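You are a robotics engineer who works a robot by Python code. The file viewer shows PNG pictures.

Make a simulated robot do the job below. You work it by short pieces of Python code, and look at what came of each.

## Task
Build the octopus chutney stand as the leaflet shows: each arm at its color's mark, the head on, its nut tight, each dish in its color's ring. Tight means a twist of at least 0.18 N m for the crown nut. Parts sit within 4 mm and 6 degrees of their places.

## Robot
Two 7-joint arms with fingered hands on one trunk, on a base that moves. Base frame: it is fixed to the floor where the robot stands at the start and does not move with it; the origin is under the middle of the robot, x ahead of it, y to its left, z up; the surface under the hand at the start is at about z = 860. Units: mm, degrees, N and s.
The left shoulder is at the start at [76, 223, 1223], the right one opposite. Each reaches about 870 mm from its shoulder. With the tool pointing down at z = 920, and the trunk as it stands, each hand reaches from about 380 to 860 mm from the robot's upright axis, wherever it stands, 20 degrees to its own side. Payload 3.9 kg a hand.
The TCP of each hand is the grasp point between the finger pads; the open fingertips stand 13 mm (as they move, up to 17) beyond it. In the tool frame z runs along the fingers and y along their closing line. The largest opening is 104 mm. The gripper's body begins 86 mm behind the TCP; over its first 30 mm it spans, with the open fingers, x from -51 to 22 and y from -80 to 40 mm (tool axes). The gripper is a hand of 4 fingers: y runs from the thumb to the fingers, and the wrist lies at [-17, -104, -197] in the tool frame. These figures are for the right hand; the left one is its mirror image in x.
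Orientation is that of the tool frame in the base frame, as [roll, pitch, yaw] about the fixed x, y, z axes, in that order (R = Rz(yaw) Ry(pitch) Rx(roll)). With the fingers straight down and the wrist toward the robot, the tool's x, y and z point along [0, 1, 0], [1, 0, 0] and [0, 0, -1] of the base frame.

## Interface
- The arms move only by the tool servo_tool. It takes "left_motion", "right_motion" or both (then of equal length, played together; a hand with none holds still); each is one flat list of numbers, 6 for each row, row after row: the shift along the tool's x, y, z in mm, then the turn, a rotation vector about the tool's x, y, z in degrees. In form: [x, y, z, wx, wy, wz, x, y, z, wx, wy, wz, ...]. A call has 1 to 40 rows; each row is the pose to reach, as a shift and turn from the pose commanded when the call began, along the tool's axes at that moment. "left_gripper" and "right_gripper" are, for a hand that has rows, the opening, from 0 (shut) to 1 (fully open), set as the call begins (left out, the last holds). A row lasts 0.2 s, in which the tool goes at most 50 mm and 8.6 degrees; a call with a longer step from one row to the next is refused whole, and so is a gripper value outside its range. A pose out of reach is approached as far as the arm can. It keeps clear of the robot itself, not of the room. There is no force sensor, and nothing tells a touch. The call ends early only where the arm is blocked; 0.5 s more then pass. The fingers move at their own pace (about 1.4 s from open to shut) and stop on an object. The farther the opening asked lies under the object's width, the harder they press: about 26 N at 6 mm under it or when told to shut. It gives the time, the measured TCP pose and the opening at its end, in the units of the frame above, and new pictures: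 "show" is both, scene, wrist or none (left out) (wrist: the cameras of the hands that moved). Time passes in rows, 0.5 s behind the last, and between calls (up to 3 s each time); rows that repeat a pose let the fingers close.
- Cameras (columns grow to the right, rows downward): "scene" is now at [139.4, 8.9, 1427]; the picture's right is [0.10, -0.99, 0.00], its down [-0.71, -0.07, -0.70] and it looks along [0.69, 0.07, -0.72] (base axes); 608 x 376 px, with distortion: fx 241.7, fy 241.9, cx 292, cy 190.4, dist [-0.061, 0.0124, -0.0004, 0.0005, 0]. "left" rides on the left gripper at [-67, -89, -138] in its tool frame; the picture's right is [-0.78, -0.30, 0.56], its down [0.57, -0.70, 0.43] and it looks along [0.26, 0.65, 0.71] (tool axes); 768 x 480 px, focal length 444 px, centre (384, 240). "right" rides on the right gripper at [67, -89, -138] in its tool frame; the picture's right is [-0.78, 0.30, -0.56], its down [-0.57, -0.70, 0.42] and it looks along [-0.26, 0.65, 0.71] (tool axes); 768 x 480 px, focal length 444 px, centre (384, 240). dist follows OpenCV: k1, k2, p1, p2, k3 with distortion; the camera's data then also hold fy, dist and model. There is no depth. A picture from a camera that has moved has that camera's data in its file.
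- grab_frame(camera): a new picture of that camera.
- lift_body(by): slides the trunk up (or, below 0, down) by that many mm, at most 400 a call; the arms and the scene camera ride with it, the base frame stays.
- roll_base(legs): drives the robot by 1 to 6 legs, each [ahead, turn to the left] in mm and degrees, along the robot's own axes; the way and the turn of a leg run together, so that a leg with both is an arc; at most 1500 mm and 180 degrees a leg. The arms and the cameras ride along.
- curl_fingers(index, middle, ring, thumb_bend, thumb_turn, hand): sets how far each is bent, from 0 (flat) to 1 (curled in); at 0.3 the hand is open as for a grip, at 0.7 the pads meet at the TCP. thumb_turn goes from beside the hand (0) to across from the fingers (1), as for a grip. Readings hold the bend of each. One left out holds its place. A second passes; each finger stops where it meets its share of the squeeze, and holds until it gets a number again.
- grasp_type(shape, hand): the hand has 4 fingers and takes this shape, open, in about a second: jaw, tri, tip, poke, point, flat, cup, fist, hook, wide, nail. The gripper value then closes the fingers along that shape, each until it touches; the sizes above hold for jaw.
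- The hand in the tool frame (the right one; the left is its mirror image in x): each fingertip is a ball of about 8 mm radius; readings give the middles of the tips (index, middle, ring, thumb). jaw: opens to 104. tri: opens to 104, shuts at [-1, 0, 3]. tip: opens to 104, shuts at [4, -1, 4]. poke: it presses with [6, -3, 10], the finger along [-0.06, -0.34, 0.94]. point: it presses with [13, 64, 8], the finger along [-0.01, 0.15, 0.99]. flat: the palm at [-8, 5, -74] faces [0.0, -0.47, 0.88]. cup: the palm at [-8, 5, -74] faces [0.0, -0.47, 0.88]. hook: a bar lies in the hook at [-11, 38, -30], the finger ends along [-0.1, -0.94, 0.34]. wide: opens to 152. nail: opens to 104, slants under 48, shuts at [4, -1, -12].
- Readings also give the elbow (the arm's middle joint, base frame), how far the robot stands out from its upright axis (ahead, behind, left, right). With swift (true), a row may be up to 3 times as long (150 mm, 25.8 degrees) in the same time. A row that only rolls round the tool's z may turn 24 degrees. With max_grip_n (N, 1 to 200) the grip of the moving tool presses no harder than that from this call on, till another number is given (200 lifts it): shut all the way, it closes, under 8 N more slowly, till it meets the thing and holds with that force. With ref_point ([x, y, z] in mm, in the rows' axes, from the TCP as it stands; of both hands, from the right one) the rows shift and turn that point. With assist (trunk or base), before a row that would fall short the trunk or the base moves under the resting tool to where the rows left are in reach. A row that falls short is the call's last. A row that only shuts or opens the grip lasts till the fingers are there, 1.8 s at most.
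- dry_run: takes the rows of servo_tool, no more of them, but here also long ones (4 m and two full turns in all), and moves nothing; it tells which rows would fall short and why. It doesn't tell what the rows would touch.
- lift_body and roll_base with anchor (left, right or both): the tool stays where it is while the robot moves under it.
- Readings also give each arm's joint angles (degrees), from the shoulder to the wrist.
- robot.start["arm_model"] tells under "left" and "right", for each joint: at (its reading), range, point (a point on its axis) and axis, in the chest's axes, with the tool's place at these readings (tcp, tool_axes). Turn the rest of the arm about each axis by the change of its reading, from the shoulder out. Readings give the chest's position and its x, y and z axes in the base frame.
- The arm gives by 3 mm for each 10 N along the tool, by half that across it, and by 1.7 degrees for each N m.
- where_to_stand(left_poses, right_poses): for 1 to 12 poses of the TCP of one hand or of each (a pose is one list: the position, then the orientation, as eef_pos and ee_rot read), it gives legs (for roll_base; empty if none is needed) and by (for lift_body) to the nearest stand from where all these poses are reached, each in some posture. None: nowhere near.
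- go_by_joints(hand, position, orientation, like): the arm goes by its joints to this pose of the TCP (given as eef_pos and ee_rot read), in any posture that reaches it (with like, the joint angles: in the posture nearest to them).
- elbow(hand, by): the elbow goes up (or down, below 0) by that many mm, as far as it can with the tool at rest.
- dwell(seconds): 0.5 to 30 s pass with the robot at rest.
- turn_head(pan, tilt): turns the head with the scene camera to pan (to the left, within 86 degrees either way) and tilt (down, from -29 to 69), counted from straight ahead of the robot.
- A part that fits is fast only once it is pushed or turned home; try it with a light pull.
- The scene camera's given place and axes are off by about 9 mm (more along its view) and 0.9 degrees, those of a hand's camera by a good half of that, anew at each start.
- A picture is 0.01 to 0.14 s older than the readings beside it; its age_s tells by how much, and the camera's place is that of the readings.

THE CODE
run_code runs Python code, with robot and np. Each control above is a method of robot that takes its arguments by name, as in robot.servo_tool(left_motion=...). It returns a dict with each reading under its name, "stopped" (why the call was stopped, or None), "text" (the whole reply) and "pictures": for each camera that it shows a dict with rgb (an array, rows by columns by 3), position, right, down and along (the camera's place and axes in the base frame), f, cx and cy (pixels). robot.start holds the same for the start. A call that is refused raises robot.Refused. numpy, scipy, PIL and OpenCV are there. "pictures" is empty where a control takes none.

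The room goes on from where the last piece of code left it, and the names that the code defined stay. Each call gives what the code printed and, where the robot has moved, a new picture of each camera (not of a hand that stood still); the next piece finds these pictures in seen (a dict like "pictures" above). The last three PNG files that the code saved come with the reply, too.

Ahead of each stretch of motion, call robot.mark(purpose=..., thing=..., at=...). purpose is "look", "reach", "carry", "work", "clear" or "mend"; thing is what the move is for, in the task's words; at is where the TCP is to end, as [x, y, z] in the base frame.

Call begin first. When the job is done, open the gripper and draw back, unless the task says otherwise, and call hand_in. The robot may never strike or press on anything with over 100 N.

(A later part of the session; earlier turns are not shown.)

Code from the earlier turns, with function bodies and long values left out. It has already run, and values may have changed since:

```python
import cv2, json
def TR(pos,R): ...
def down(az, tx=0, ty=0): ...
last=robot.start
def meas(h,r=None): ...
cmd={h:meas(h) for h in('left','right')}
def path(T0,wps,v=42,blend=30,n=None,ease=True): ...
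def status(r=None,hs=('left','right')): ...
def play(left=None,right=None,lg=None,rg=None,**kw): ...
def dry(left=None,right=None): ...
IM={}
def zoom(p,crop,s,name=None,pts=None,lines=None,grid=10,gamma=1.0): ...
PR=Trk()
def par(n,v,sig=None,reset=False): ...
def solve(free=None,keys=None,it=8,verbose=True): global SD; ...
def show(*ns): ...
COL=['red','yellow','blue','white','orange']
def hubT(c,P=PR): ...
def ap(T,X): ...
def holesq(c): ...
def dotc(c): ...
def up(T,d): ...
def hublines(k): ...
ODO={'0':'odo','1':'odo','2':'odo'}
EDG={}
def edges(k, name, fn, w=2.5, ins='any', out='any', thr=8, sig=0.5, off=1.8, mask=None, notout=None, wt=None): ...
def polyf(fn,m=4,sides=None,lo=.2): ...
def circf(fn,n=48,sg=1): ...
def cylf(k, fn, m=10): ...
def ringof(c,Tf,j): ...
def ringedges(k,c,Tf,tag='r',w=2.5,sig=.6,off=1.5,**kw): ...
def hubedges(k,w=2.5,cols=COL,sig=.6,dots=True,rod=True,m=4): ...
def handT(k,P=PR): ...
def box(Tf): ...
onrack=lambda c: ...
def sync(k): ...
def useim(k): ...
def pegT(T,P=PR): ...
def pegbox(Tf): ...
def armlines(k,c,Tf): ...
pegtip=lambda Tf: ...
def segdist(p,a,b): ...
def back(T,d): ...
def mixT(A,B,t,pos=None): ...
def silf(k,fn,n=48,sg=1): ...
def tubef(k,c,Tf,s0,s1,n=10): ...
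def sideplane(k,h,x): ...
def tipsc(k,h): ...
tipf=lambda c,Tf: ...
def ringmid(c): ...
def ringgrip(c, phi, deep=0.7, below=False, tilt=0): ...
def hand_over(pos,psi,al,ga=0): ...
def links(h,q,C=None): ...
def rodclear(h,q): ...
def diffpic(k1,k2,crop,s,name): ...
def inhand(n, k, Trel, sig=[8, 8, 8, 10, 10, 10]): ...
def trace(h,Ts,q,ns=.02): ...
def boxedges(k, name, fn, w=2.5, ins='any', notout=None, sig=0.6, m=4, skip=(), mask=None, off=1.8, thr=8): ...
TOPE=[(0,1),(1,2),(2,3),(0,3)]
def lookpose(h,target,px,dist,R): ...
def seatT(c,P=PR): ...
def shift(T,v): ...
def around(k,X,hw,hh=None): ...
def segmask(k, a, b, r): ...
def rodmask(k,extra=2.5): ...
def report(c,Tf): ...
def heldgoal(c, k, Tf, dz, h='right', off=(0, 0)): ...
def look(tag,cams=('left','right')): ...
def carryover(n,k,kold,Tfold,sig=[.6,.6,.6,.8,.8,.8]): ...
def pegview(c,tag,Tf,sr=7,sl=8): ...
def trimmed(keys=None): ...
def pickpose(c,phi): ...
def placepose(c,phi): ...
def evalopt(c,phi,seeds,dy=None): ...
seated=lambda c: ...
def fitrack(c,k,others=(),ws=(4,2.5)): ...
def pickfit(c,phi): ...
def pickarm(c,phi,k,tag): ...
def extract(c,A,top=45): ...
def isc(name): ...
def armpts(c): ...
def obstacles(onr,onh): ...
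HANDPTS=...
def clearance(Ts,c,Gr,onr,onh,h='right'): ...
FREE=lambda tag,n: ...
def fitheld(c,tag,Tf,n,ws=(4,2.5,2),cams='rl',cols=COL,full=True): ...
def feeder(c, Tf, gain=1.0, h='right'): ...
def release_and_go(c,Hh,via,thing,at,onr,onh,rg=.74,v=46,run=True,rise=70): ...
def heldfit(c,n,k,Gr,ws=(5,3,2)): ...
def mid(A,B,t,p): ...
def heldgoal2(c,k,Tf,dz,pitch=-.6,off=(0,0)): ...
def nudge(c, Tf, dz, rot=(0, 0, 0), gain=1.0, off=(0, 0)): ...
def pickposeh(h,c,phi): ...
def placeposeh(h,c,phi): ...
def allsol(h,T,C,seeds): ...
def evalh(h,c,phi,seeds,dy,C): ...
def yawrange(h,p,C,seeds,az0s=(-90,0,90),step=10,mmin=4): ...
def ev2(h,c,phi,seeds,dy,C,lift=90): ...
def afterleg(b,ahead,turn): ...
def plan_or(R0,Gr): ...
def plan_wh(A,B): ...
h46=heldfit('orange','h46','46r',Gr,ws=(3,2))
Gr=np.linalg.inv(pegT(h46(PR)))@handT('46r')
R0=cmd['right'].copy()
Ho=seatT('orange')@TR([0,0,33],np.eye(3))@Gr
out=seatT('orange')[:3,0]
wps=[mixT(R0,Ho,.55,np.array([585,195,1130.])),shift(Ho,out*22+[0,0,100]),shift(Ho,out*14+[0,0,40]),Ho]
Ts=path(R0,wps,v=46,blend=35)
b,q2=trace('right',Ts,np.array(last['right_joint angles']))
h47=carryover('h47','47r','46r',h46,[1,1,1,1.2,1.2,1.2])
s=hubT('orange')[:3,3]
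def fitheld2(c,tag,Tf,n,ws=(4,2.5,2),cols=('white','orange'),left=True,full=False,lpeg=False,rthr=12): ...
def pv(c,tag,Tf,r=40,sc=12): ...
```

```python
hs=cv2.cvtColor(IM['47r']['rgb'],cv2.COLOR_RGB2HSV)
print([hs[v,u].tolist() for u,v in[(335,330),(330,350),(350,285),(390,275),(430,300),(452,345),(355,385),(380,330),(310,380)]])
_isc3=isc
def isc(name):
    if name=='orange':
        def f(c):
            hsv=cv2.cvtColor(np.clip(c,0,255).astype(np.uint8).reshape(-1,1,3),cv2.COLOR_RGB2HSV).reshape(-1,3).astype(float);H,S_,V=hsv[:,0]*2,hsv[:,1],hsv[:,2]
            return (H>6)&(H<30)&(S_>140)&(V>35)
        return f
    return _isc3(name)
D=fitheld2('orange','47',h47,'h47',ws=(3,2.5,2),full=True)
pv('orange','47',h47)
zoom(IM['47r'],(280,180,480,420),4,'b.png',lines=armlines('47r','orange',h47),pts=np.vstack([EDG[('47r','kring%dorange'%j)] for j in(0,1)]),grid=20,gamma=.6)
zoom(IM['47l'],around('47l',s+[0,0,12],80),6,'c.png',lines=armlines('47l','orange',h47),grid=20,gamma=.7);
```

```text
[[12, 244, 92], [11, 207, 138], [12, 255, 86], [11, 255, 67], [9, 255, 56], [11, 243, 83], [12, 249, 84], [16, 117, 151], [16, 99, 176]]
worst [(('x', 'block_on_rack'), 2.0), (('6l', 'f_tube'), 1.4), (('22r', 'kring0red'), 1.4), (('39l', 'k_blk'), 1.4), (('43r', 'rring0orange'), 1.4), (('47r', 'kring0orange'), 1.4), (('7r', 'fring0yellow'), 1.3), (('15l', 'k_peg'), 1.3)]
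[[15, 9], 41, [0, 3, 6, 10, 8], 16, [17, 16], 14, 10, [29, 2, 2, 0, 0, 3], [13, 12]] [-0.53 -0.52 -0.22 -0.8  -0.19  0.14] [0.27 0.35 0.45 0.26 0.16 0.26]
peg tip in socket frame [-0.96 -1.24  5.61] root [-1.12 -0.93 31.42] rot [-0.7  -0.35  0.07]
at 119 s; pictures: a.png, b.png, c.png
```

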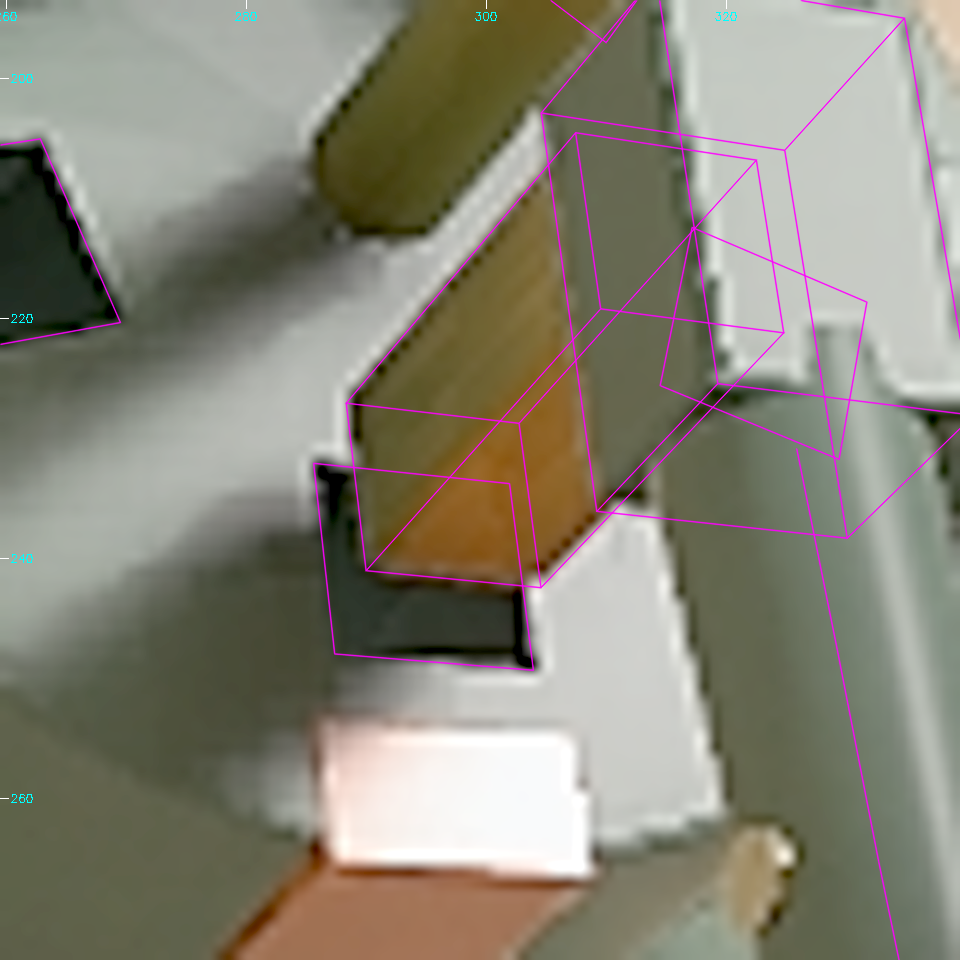

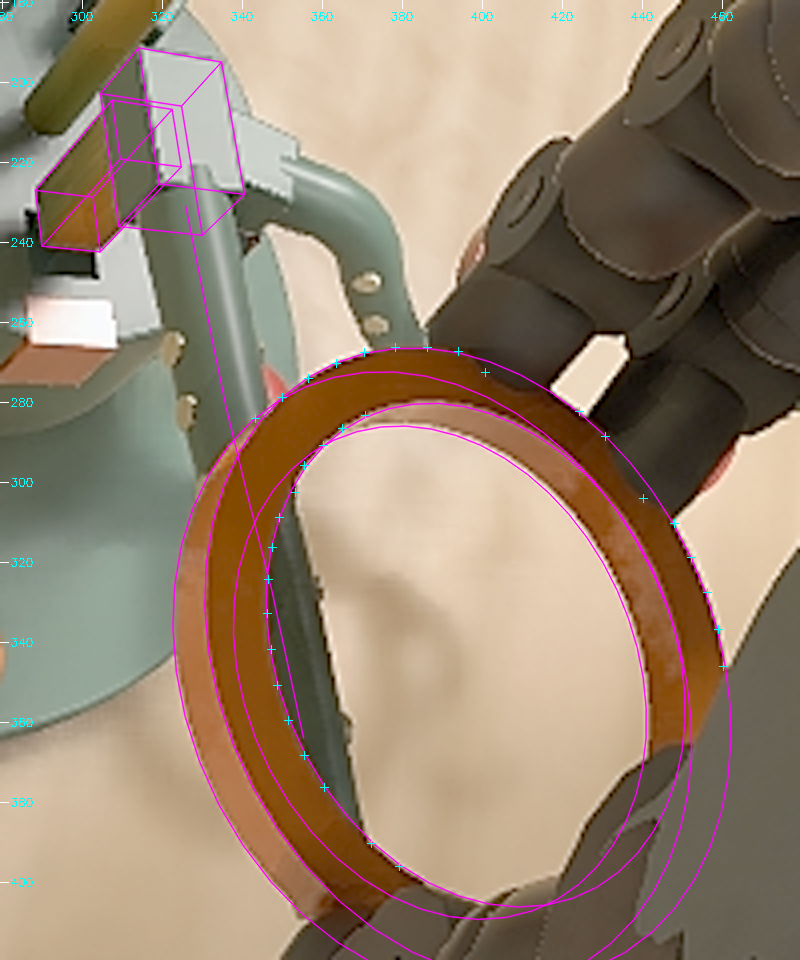

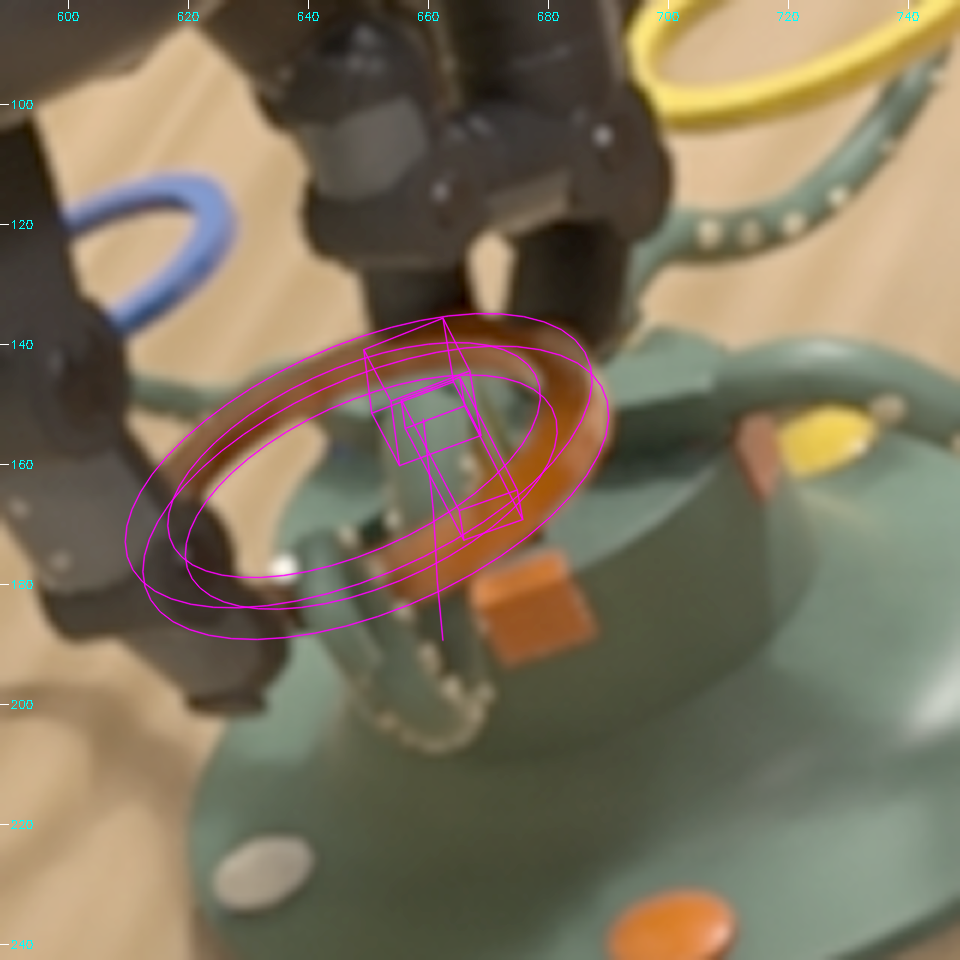

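```python
G=nudge('orange',h47,27.0,off=(.2,.2))
play(right=[mixT(cmd['right'],G,.7),G,G])
look('48');h48=carryover('h48','48r','47r',h47);useim('48l')
D=fitheld2('orange','48',h48,'h48',ws=(3,2.5,2))
status(hs=['right']);pv('orange','48',h48,r=30,sc=16)
```

```text
[[15, 5], 42, [2, 3, 6, 10, 7], 17, [17, 16], 14, 6, [23, 3, 2, 0, 0, 4], [15, 13]] [-0.   -0.16 -0.01 -0.23  0.   -0.19] [0.16 0.27 0.28 0.23 0.09 0.2 ]
peg tip in socket frame [-0.13 -0.47  0.97] root [-0.28 -0.06 26.77] rot [-0.92 -0.35 -0.08]
t 120.0 stopped None chest [176.8, 6.0, 1324.5] base [178.4, 6.6, 33.5]
right [533.7, 266.9, 1006.7] [179.7, -1.3, 5.8] w 49.7 err [ 0.49 -0.09 -0.78] [ 0.05  0.25 -0.06] q [98.9, 13.9, -109.8, 68.1, -65.7, 96.4, 2.9]
at 120 s; pictures: scene, right, a.png, b.png
```

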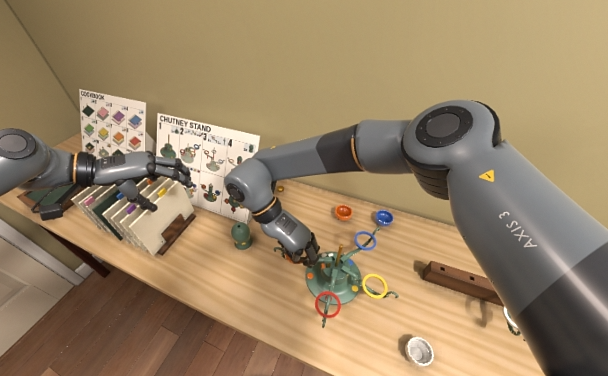

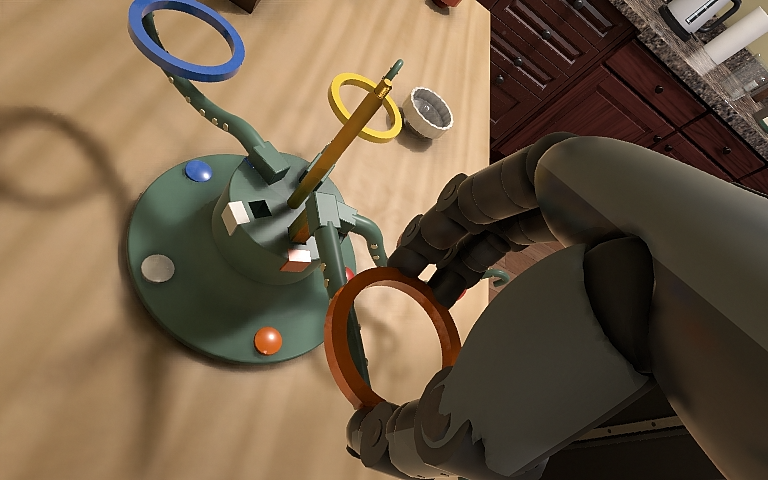

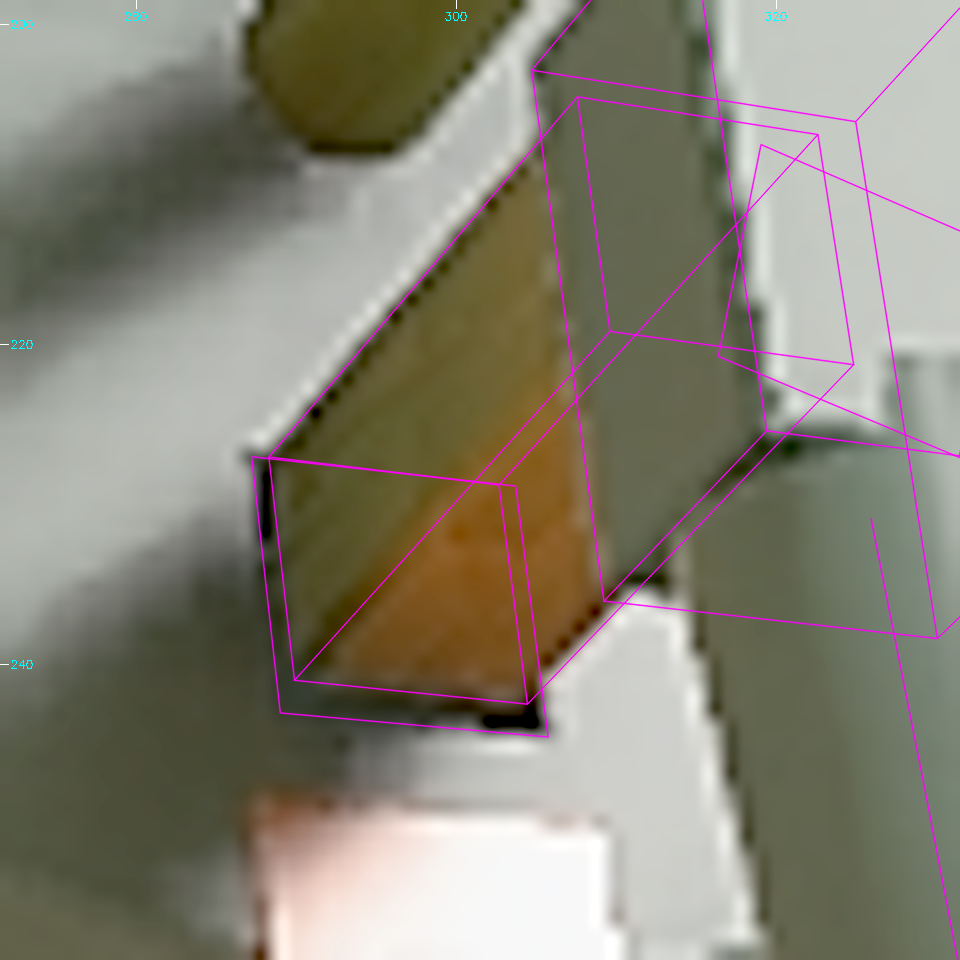

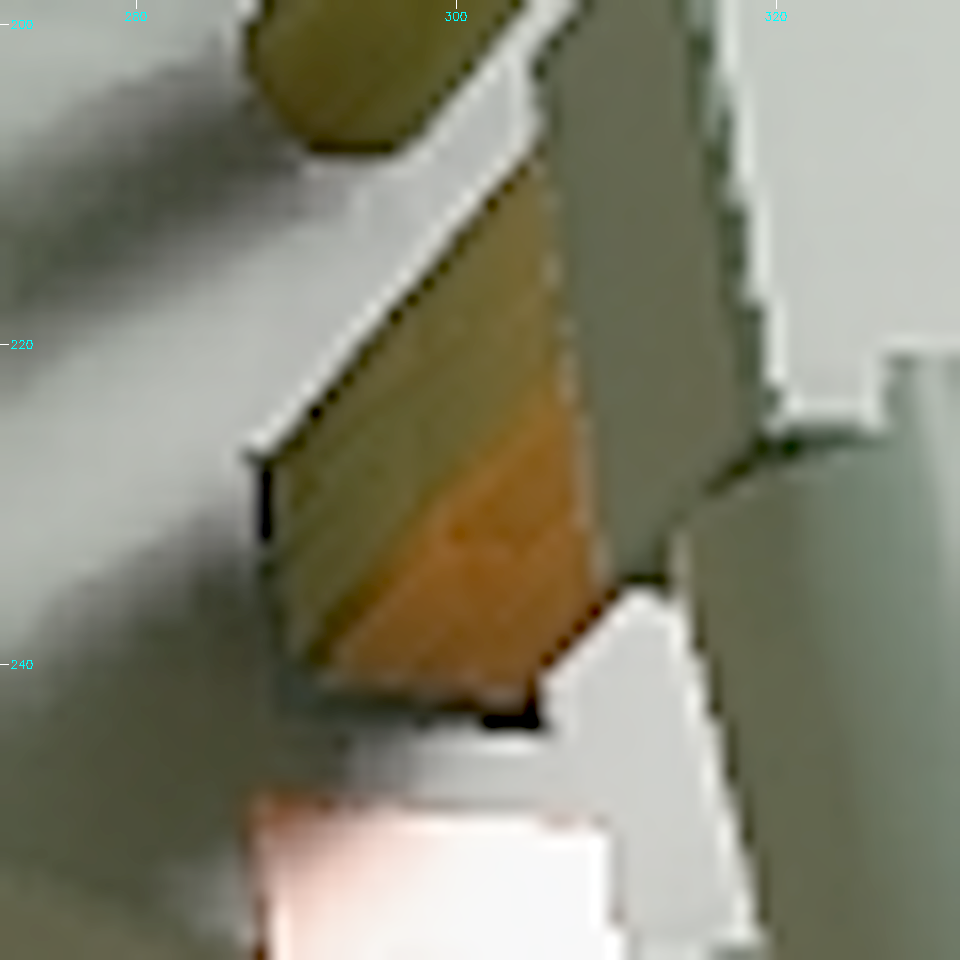

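```python
Rs=seatT('orange')[:3,:3];T0=cmd['right'].copy()
G=shift(T0,Rs@[.35,.7,0])
play(right=[G,up(G,-.8),up(G,-2.6),up(G,-5)])
look('49');h49=carryover('h49','49r','48r',h48,[.8,.8,.8,1.5,1.5,1.5]);useim('49l')
D=fitheld2('orange','49',h49,'h49',ws=(4,2.5,2),cols=('white',))
status(hs=['right']);pv('orange','49',h49,r=30,sc=16)
```

```text
[[16], 45, [3, 2, 7, 9, 7], 18, [17, 15], 16, 11, [13, 2, 0, 0, 0, 2], [13, 14]] [-1.12 -0.82 -0.06 -0.9   1.39 -1.01] [0.18 0.31 0.31 0.25 0.09 0.21]
peg tip in socket frame [-0.84  0.75 -0.23] root [-0.34  1.57 25.57] rot [-1.81  1.09 -1.13]
t 121.1 stopped None chest [176.1, 6.3, 1324.5] base [178.4, 6.6, 33.5]
right [532.5, 267.4, 1003.9] [179.7, -1.4, 5.8] w 49.7 err [0.06 0.59 1.42] [ 0.06  0.15 -0.06] q [98.5, 13.5, -109.9, 67.8, -65.8, 96.2, 3.0]
at 121 s; pictures: scene, right, a.png, b.png
```

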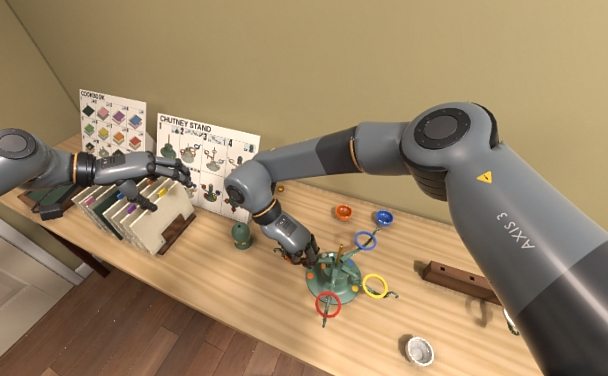

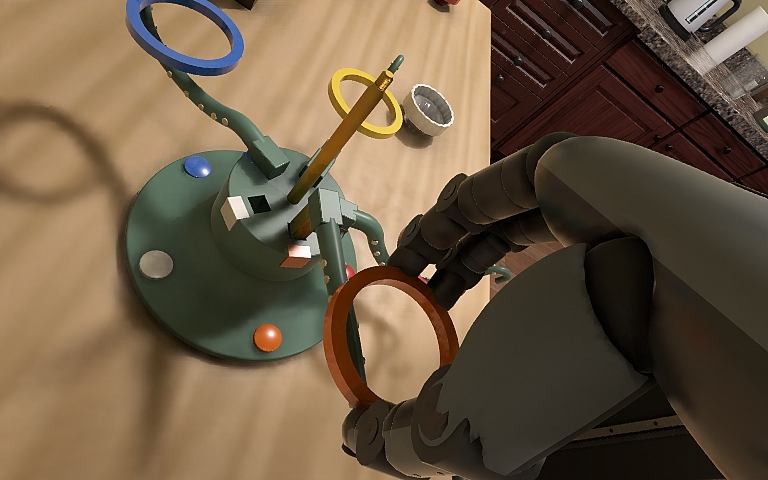

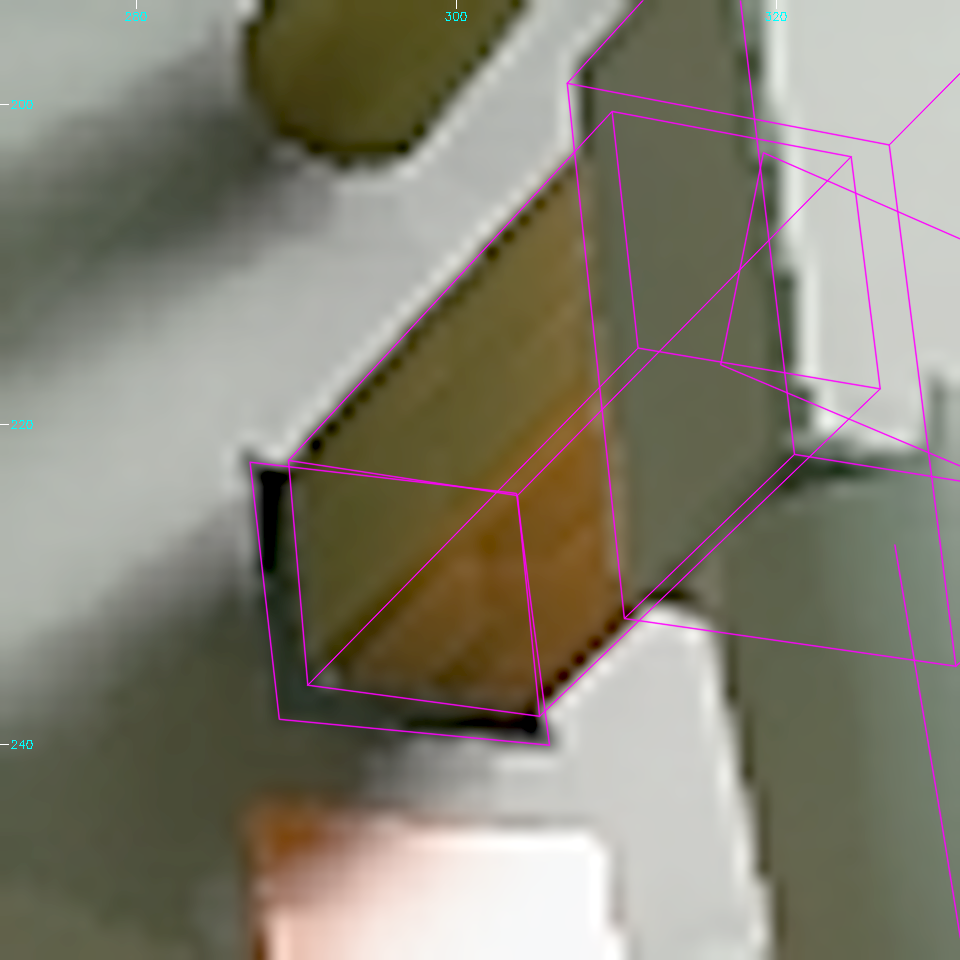

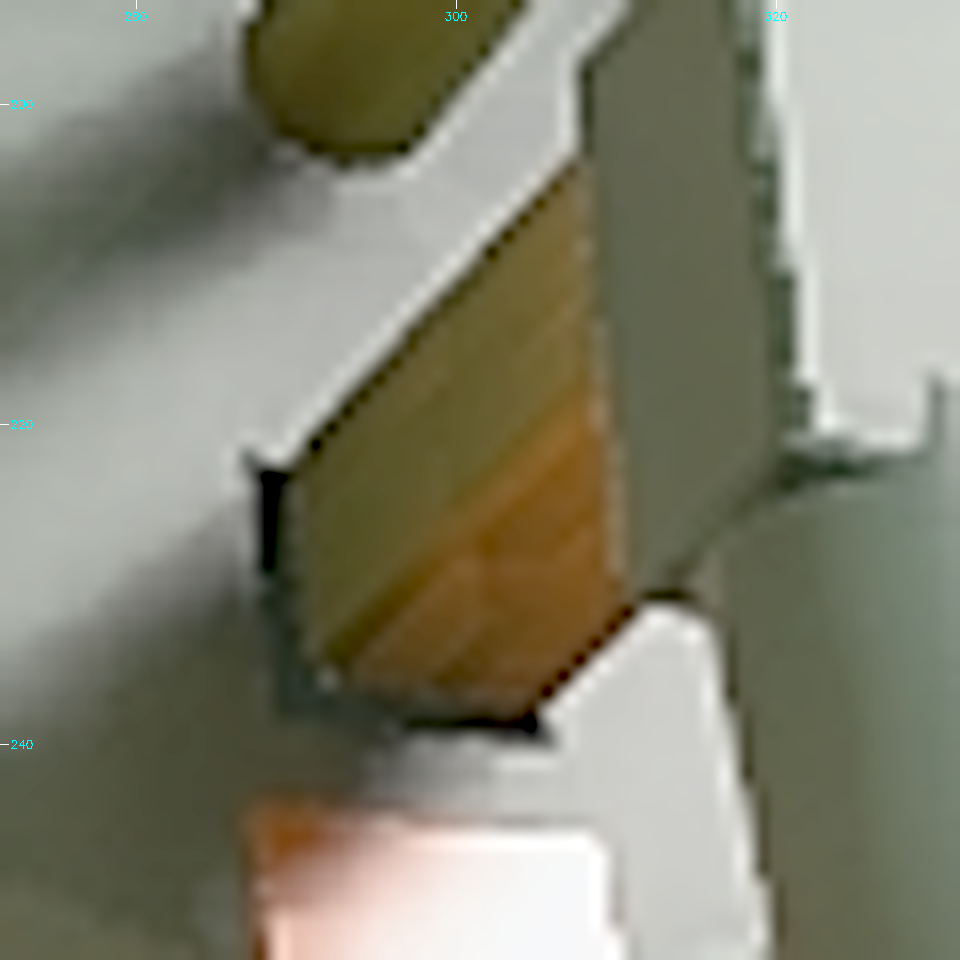

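```python
T0=cmd['right'].copy()
G=shift(T0,Rs@[.7,-1.4,1.8])
play(right=[G,G])
look('50');h50=carryover('h50','50r','49r',h49,[.8,.8,.8,1.5,1.5,1.5]);useim('50l')
D=fitheld2('orange','50',h50,'h50',ws=(4,2.5,2),cols=('white',))
status(hs=['right']);pv('orange','50',h50,r=30,sc=16)
```

```text
[[15], 43, [2, 0, 6, 9, 8], 16, [17, 15], 14, 8, [17, 3, 2, 0, 0, 4], [10, 14]] [ 0.96  0.43  0.18  0.89 -1.09 -0.04] [0.17 0.3  0.31 0.25 0.09 0.23]
peg tip in socket frame [-0.16 -0.15 -1.3 ] root [-0.17  0.27 24.51] rot [-0.93 -0.03 -1.11]
t 121.7 stopped None chest [176.6, 6.1, 1324.4] base [178.4, 6.6, 33.5]
right [534.9, 267.5, 1003.6] [179.7, -1.3, 5.9] w 49.3 err [ 1.82 -0.74 -0.68] [0.05 0.25 0.04] q [98.6, 13.5, -109.9, 67.5, -65.8, 96.4, 2.7]
at 122 s; pictures: scene, a.png, b.png
```

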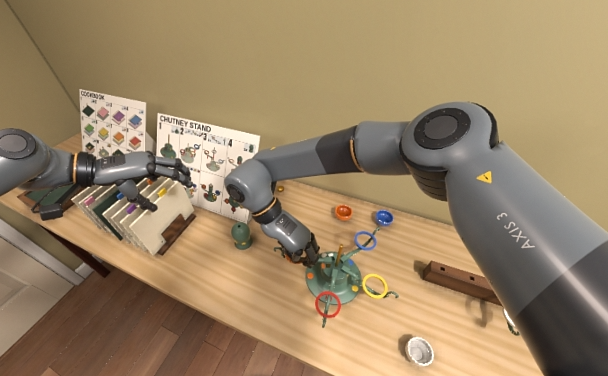

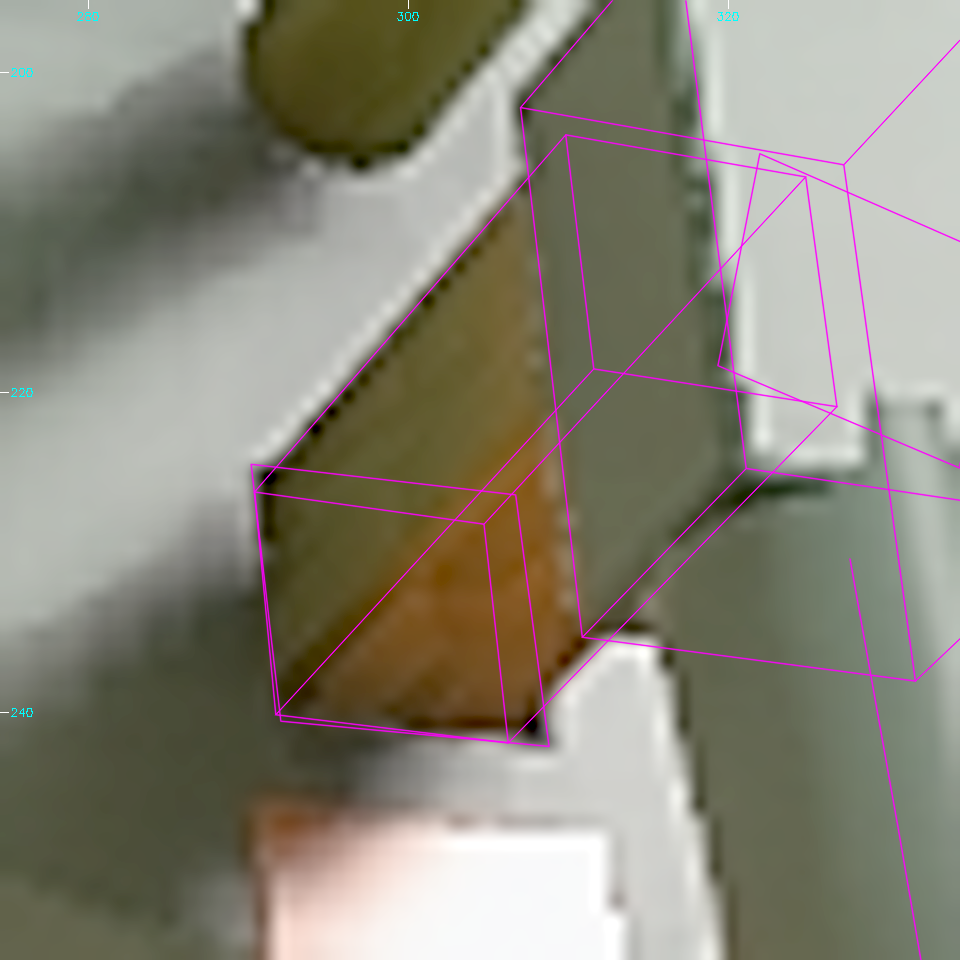

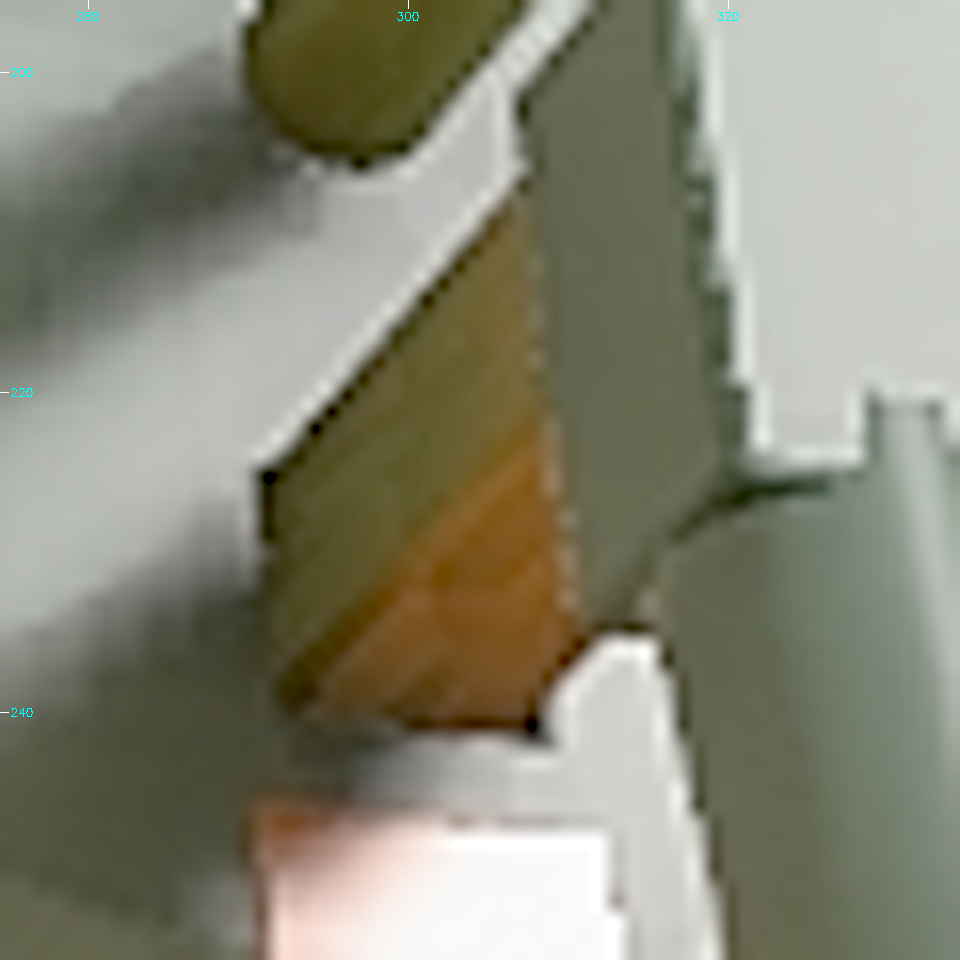

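```python
T0=cmd['right'].copy()
play(right=[shift(T0,Rs@[.4,.1,-1.5]),shift(T0,Rs@[.6,.2,-4]),shift(T0,Rs@[.7,.2,-7.5]),shift(T0,Rs@[.7,.2,-11])])
look('51');h51=carryover('h51','51r','50r',h50,[.8,.8,.8,1.5,1.5,1.5]);useim('51l')
D=fitheld2('orange','51',h51,'h51',ws=(4,2.5,2),cols=('white',))
status(hs=['right']);pv('orange','51',h51,r=35,sc=14)
```

```text
[[16], 43, [6, 0, 4, 9, 7], 16, [16, 16], 14, 0, [13, 2, 2, 0, 0, 2], [14, 11]] [ 0.37  0.04  0.07  0.25 -0.5   0.58] [0.2  0.34 0.33 0.29 0.14 0.23]
peg tip in socket frame [  0.26  -0.31 -12.76] root [-0.02  0.04 13.04] rot [-0.77 -0.63 -0.56]
t 122.9 stopped None chest [176.7, 6.2, 1324.5] base [178.4, 6.7, 33.5]
right [533.5, 266.9, 992.2] [179.9, -1.4, 5.8] w 49.3 err [ 1.02 -1.76 -1.08] [ 0.26  0.17 -0.06] q [97.5, 12.9, -110.5, 66.8, -66.4, 95.5, 2.7]
at 123 s; pictures: scene, right, a.png, b.png
```

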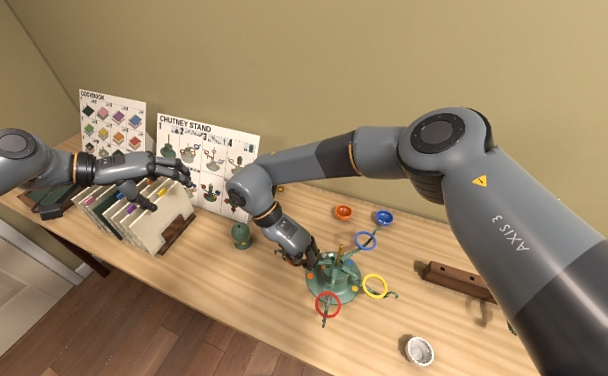

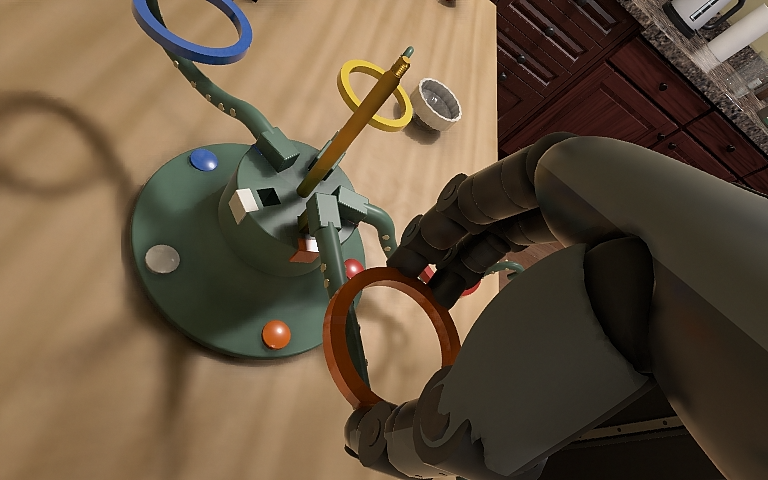

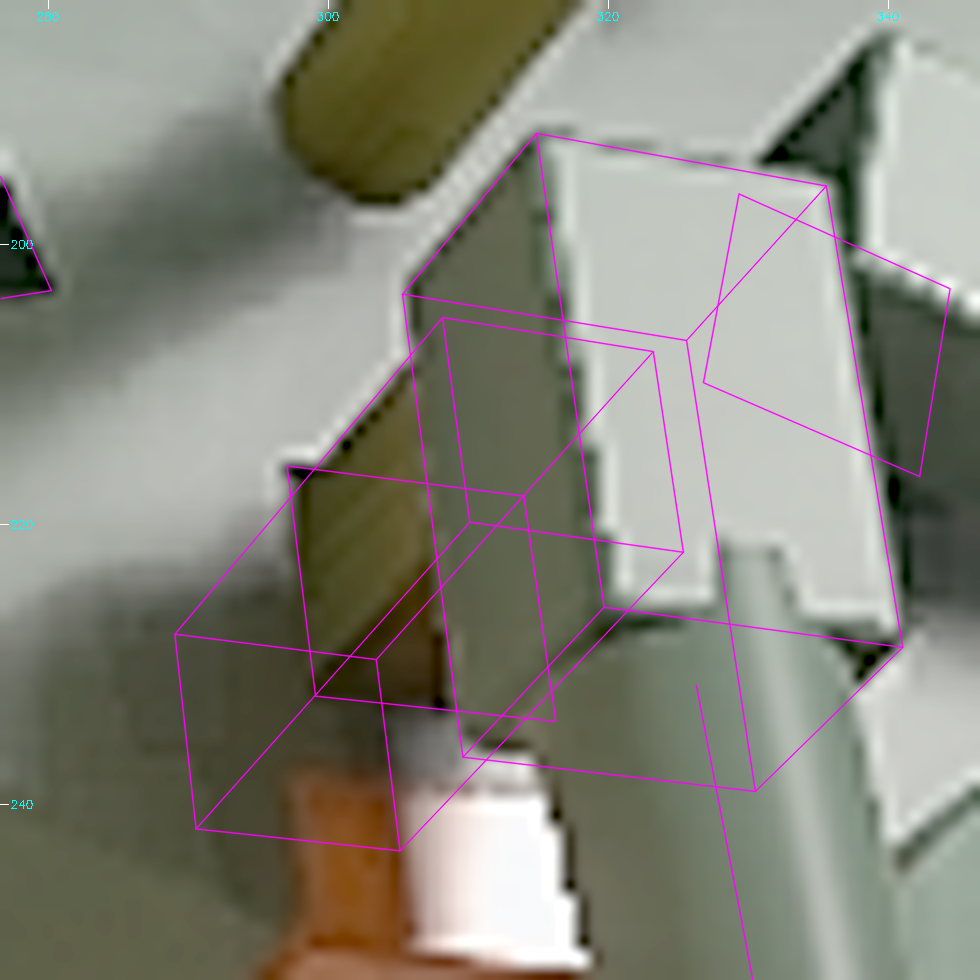

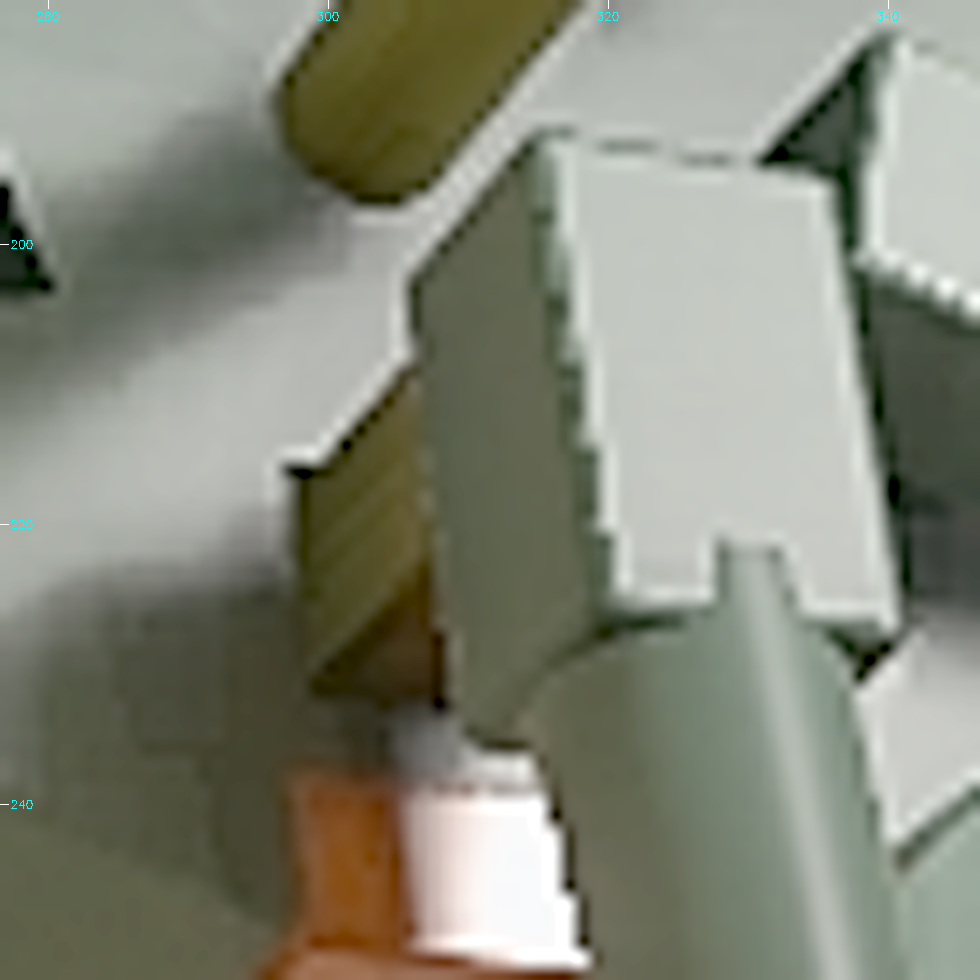

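```python
T0=cmd['right'].copy()
play(right=[shift(T0,Rs@[0,0,-3.5]),shift(T0,Rs@[0,0,-8]),shift(T0,Rs@[0,0,-12]),shift(T0,Rs@[0,0,-14.3])])
look('52');h52=carryover('h52','52r','51r',h51,[.8,.8,.8,1.5,1.5,1.5]);useim('52l')
D=fitheld2('orange','52',h52,'h52',ws=(4,2.5,2),cols=('white',))
status(hs=['right']);pv('orange','52',h52,r=40,sc=12)
```

```text
[[20], 42, [6, 0, 6, 9, 7], 16, [16, 16], 18, 0, [16, 3, 3, 0, 0, 3], [11, 14]] [-0.84 -0.28  0.14 -0.61  1.21  0.16] [0.2  0.34 0.32 0.29 0.13 0.21]
peg tip in socket frame [  0.24  -0.8  -24.74] root [ 0.58 -0.22  1.06] rot [-1.28  0.76 -0.43]
t 124.1 stopped None chest [175.9, 7.4, 1328.8] base [178.4, 6.6, 33.5]
right [532.9, 267.9, 979.2] [179.6, -1.4, 5.8] w 49.3 err [ 0.42 -0.76  0.22] [-0.04  0.14 -0.07] q [95.7, 10.8, -111.7, 64.3, -66.8, 94.4, 2.2]
at 124 s; pictures: scene, right, a.png, b.png
```

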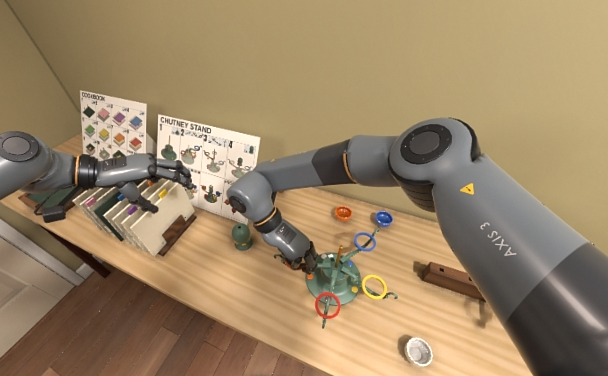

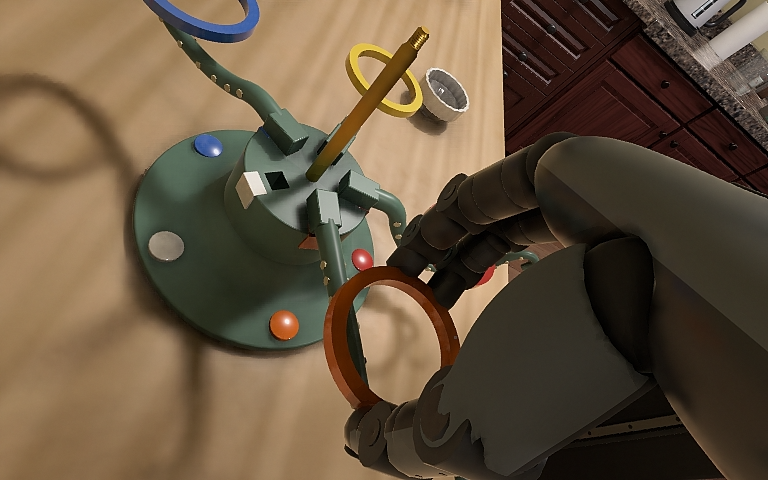

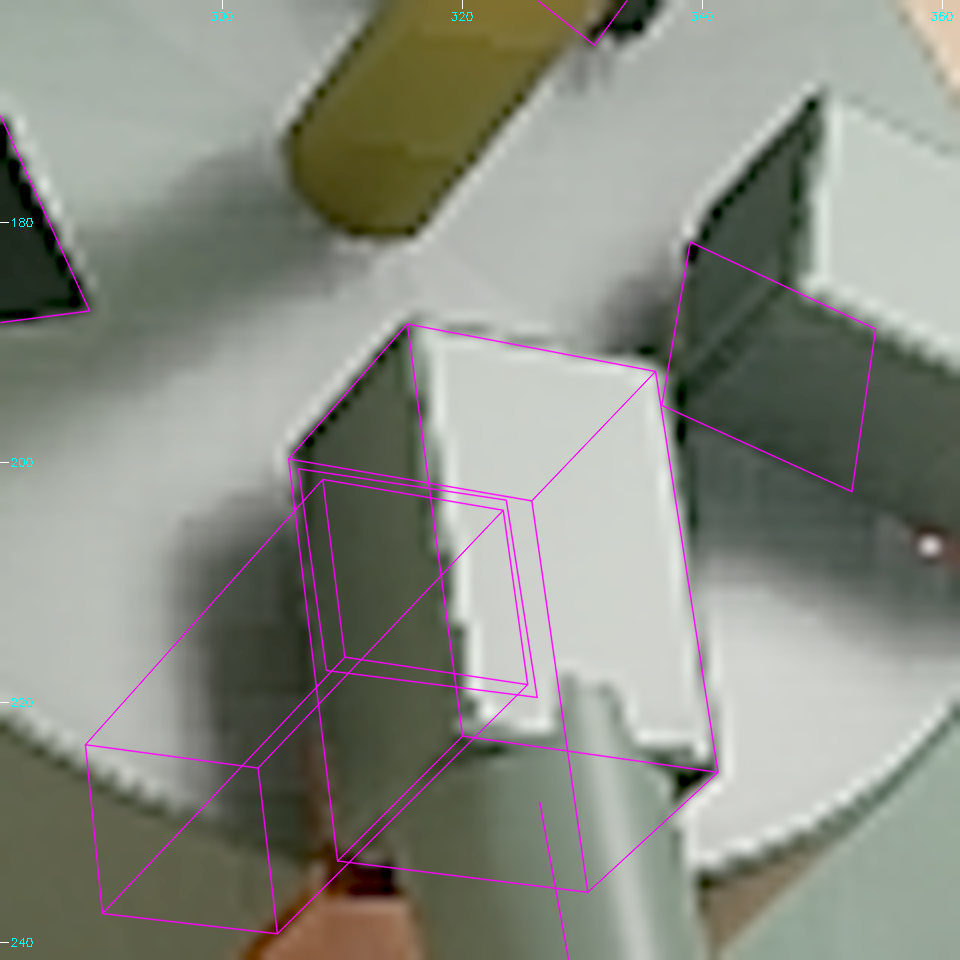

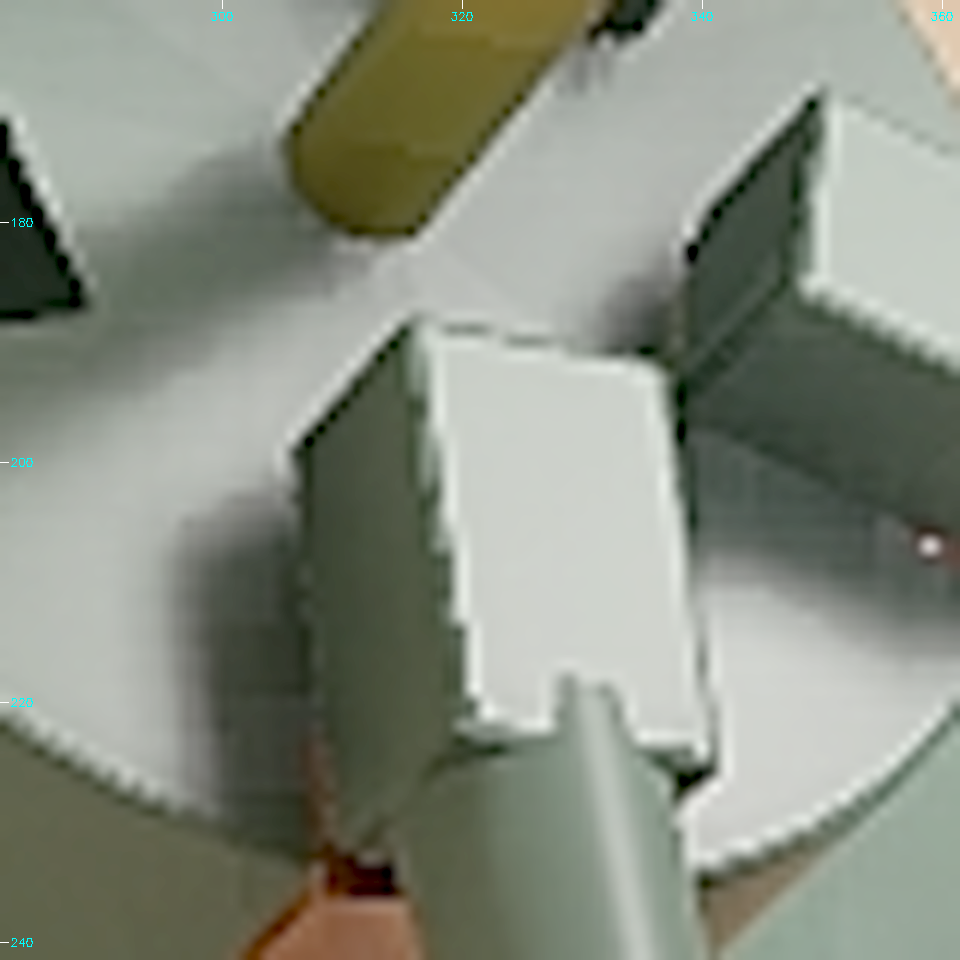

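```python
sync('52r');PHW=105
R0=cmd['right'].copy();Hh=up(pickpose('white',PHW),30)
Ts1=[R0]*2+[up(R0,6),up(R0,22)]
Ts2=path(up(R0,22),[up(R0,85),mixT(R0,Hh,.3,np.array([610,170,1090.])),mixT(R0,Hh,.7,np.array([700,-80,1070.])),up(Hh,45),Hh],v=48,blend=35)
L0=meas('left');cmd['left']=L0.copy();Lh=TR([522.5,477,1020],down(-60))
TL=[L0]*4+path(L0,[Lh],n=len(Ts2)-4)
print(len(Ts2),dry(right=Ts1+Ts2,left=[L0]*4+TL)['text'][:300])
print(clearance(Ts1+Ts2,None,np.eye(4),['white'],['red','yellow','blue','orange'])[1]);b,q2=trace('right',Ts1+Ts2,np.array(last['right_joint angles']));print(b.T[:3],q2.round())
b,q3=trace('left',TL,np.array(last['left_joint angles']));print(b.T[:2],q3.round())
HL=HANDPTS*[-1,1,1]
print([round(np.linalg.norm(ap(a,HANDPTS)[:,None]-ap(b_,HL),axis=2).min()) for a,b_ in zip(Ts2,TL)])
```

```text
sync right [ 0.91 -0.57 -0.22] [-0.04  0.12 -0.07]
15 every row is in reach
left fingertips at the last pose, as now bent (base frame): [[536.0, 431.0, 1015.0], [556.0, 441.0, 1015.0], [545.0, 498.0, 1073.0], [498.0, 519.0, 1017.0]]
right fingertips at the last pose, as now bent (base frame): [[768.0, -239.0, 985.0], [749.0, -248.0, 985.0], [714.0, -22
[  5   5   5  12  25  46  50  52  58  62  89 119 119 129 107  84  73  45  29]
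[[  0   0   0   0   0   0   0   0   0   0   0   0   0   0   0   0   0   0   0]
 [ 20  20  20  19  18  16  17  19  20  21  22  22  22  22  20  20  22  25  26]
 [120 120 117 112 108  96  64  53  72 106 146 186 226 266 304 342 370 370 363]] [  76.  109. -109.  118. -124.   73.  -51.]
[[ 0  0  0  0  0  0  0  0  0  0  0  0  0  0  0]
 [21 21 20 20 21 23 25 27 30 33 36 39 39 38 37]] [ 37.  56. -34.  96.  98. -78. -60.]
[147, 171, 216, 261, 302, 337, 374, 412, 451, 489, 522, 553, 584, 589, 584]
at 124 s; pictures: scene
```

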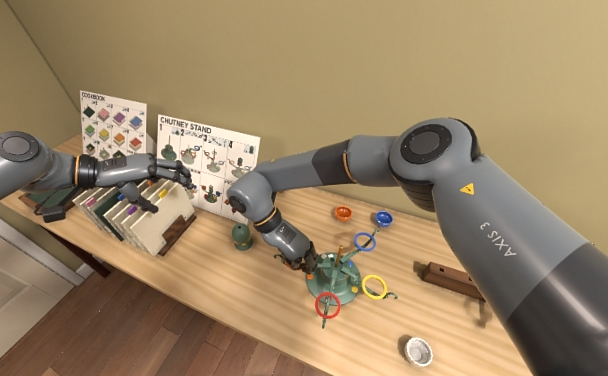

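```python
robot.mark(purpose='clear',thing='orange arm',at=list(up(R0,22)[:3,3]))
play(right=Ts1,rg=.74)
robot.mark(purpose='reach',thing='white arm',at=list(pickpose('white',PHW)[:3,3]))
play(right=Ts2+[Ts2[-1]],left=TL);status()
look('53')
zoom(IM['53r'],(100,120,520,480),2.5,'a.png',lines=armlines('53r','white',onrack('white')),grid=40,gamma=.8)
zoom(IM['53l'],(320,0,560,180),4.5,'b.png',lines=armlines('53l','orange',seated('orange'))+hublines('53l'),grid=40,gamma=.8);
```

```text
t 130.0 stopped None chest [176.5, 6.6, 1329.9] base [178.4, 6.6, 33.5]
left [523.2, 476.6, 1020.6] [-179.8, 0.0, 30.1] w 81.6 err [ 0.7 -0.4  0.6] [0.17 0.1  0.1 ] q [40.8, 59.6, -40.1, 96.4, 102.4, -74.0, -60.8]
right [743.8, -216.6, 988.1] [-179.9, 0.2, 31.4] w 78.7 err [ 1.83 -1.66 -1.72] [-0.02  0.22 -0.16] q [95.5, 108.4, -129.7, 116.8, -124.1, 72.2, -50.7]
at 130 s; pictures: scene, right, left, a.png, b.png
```

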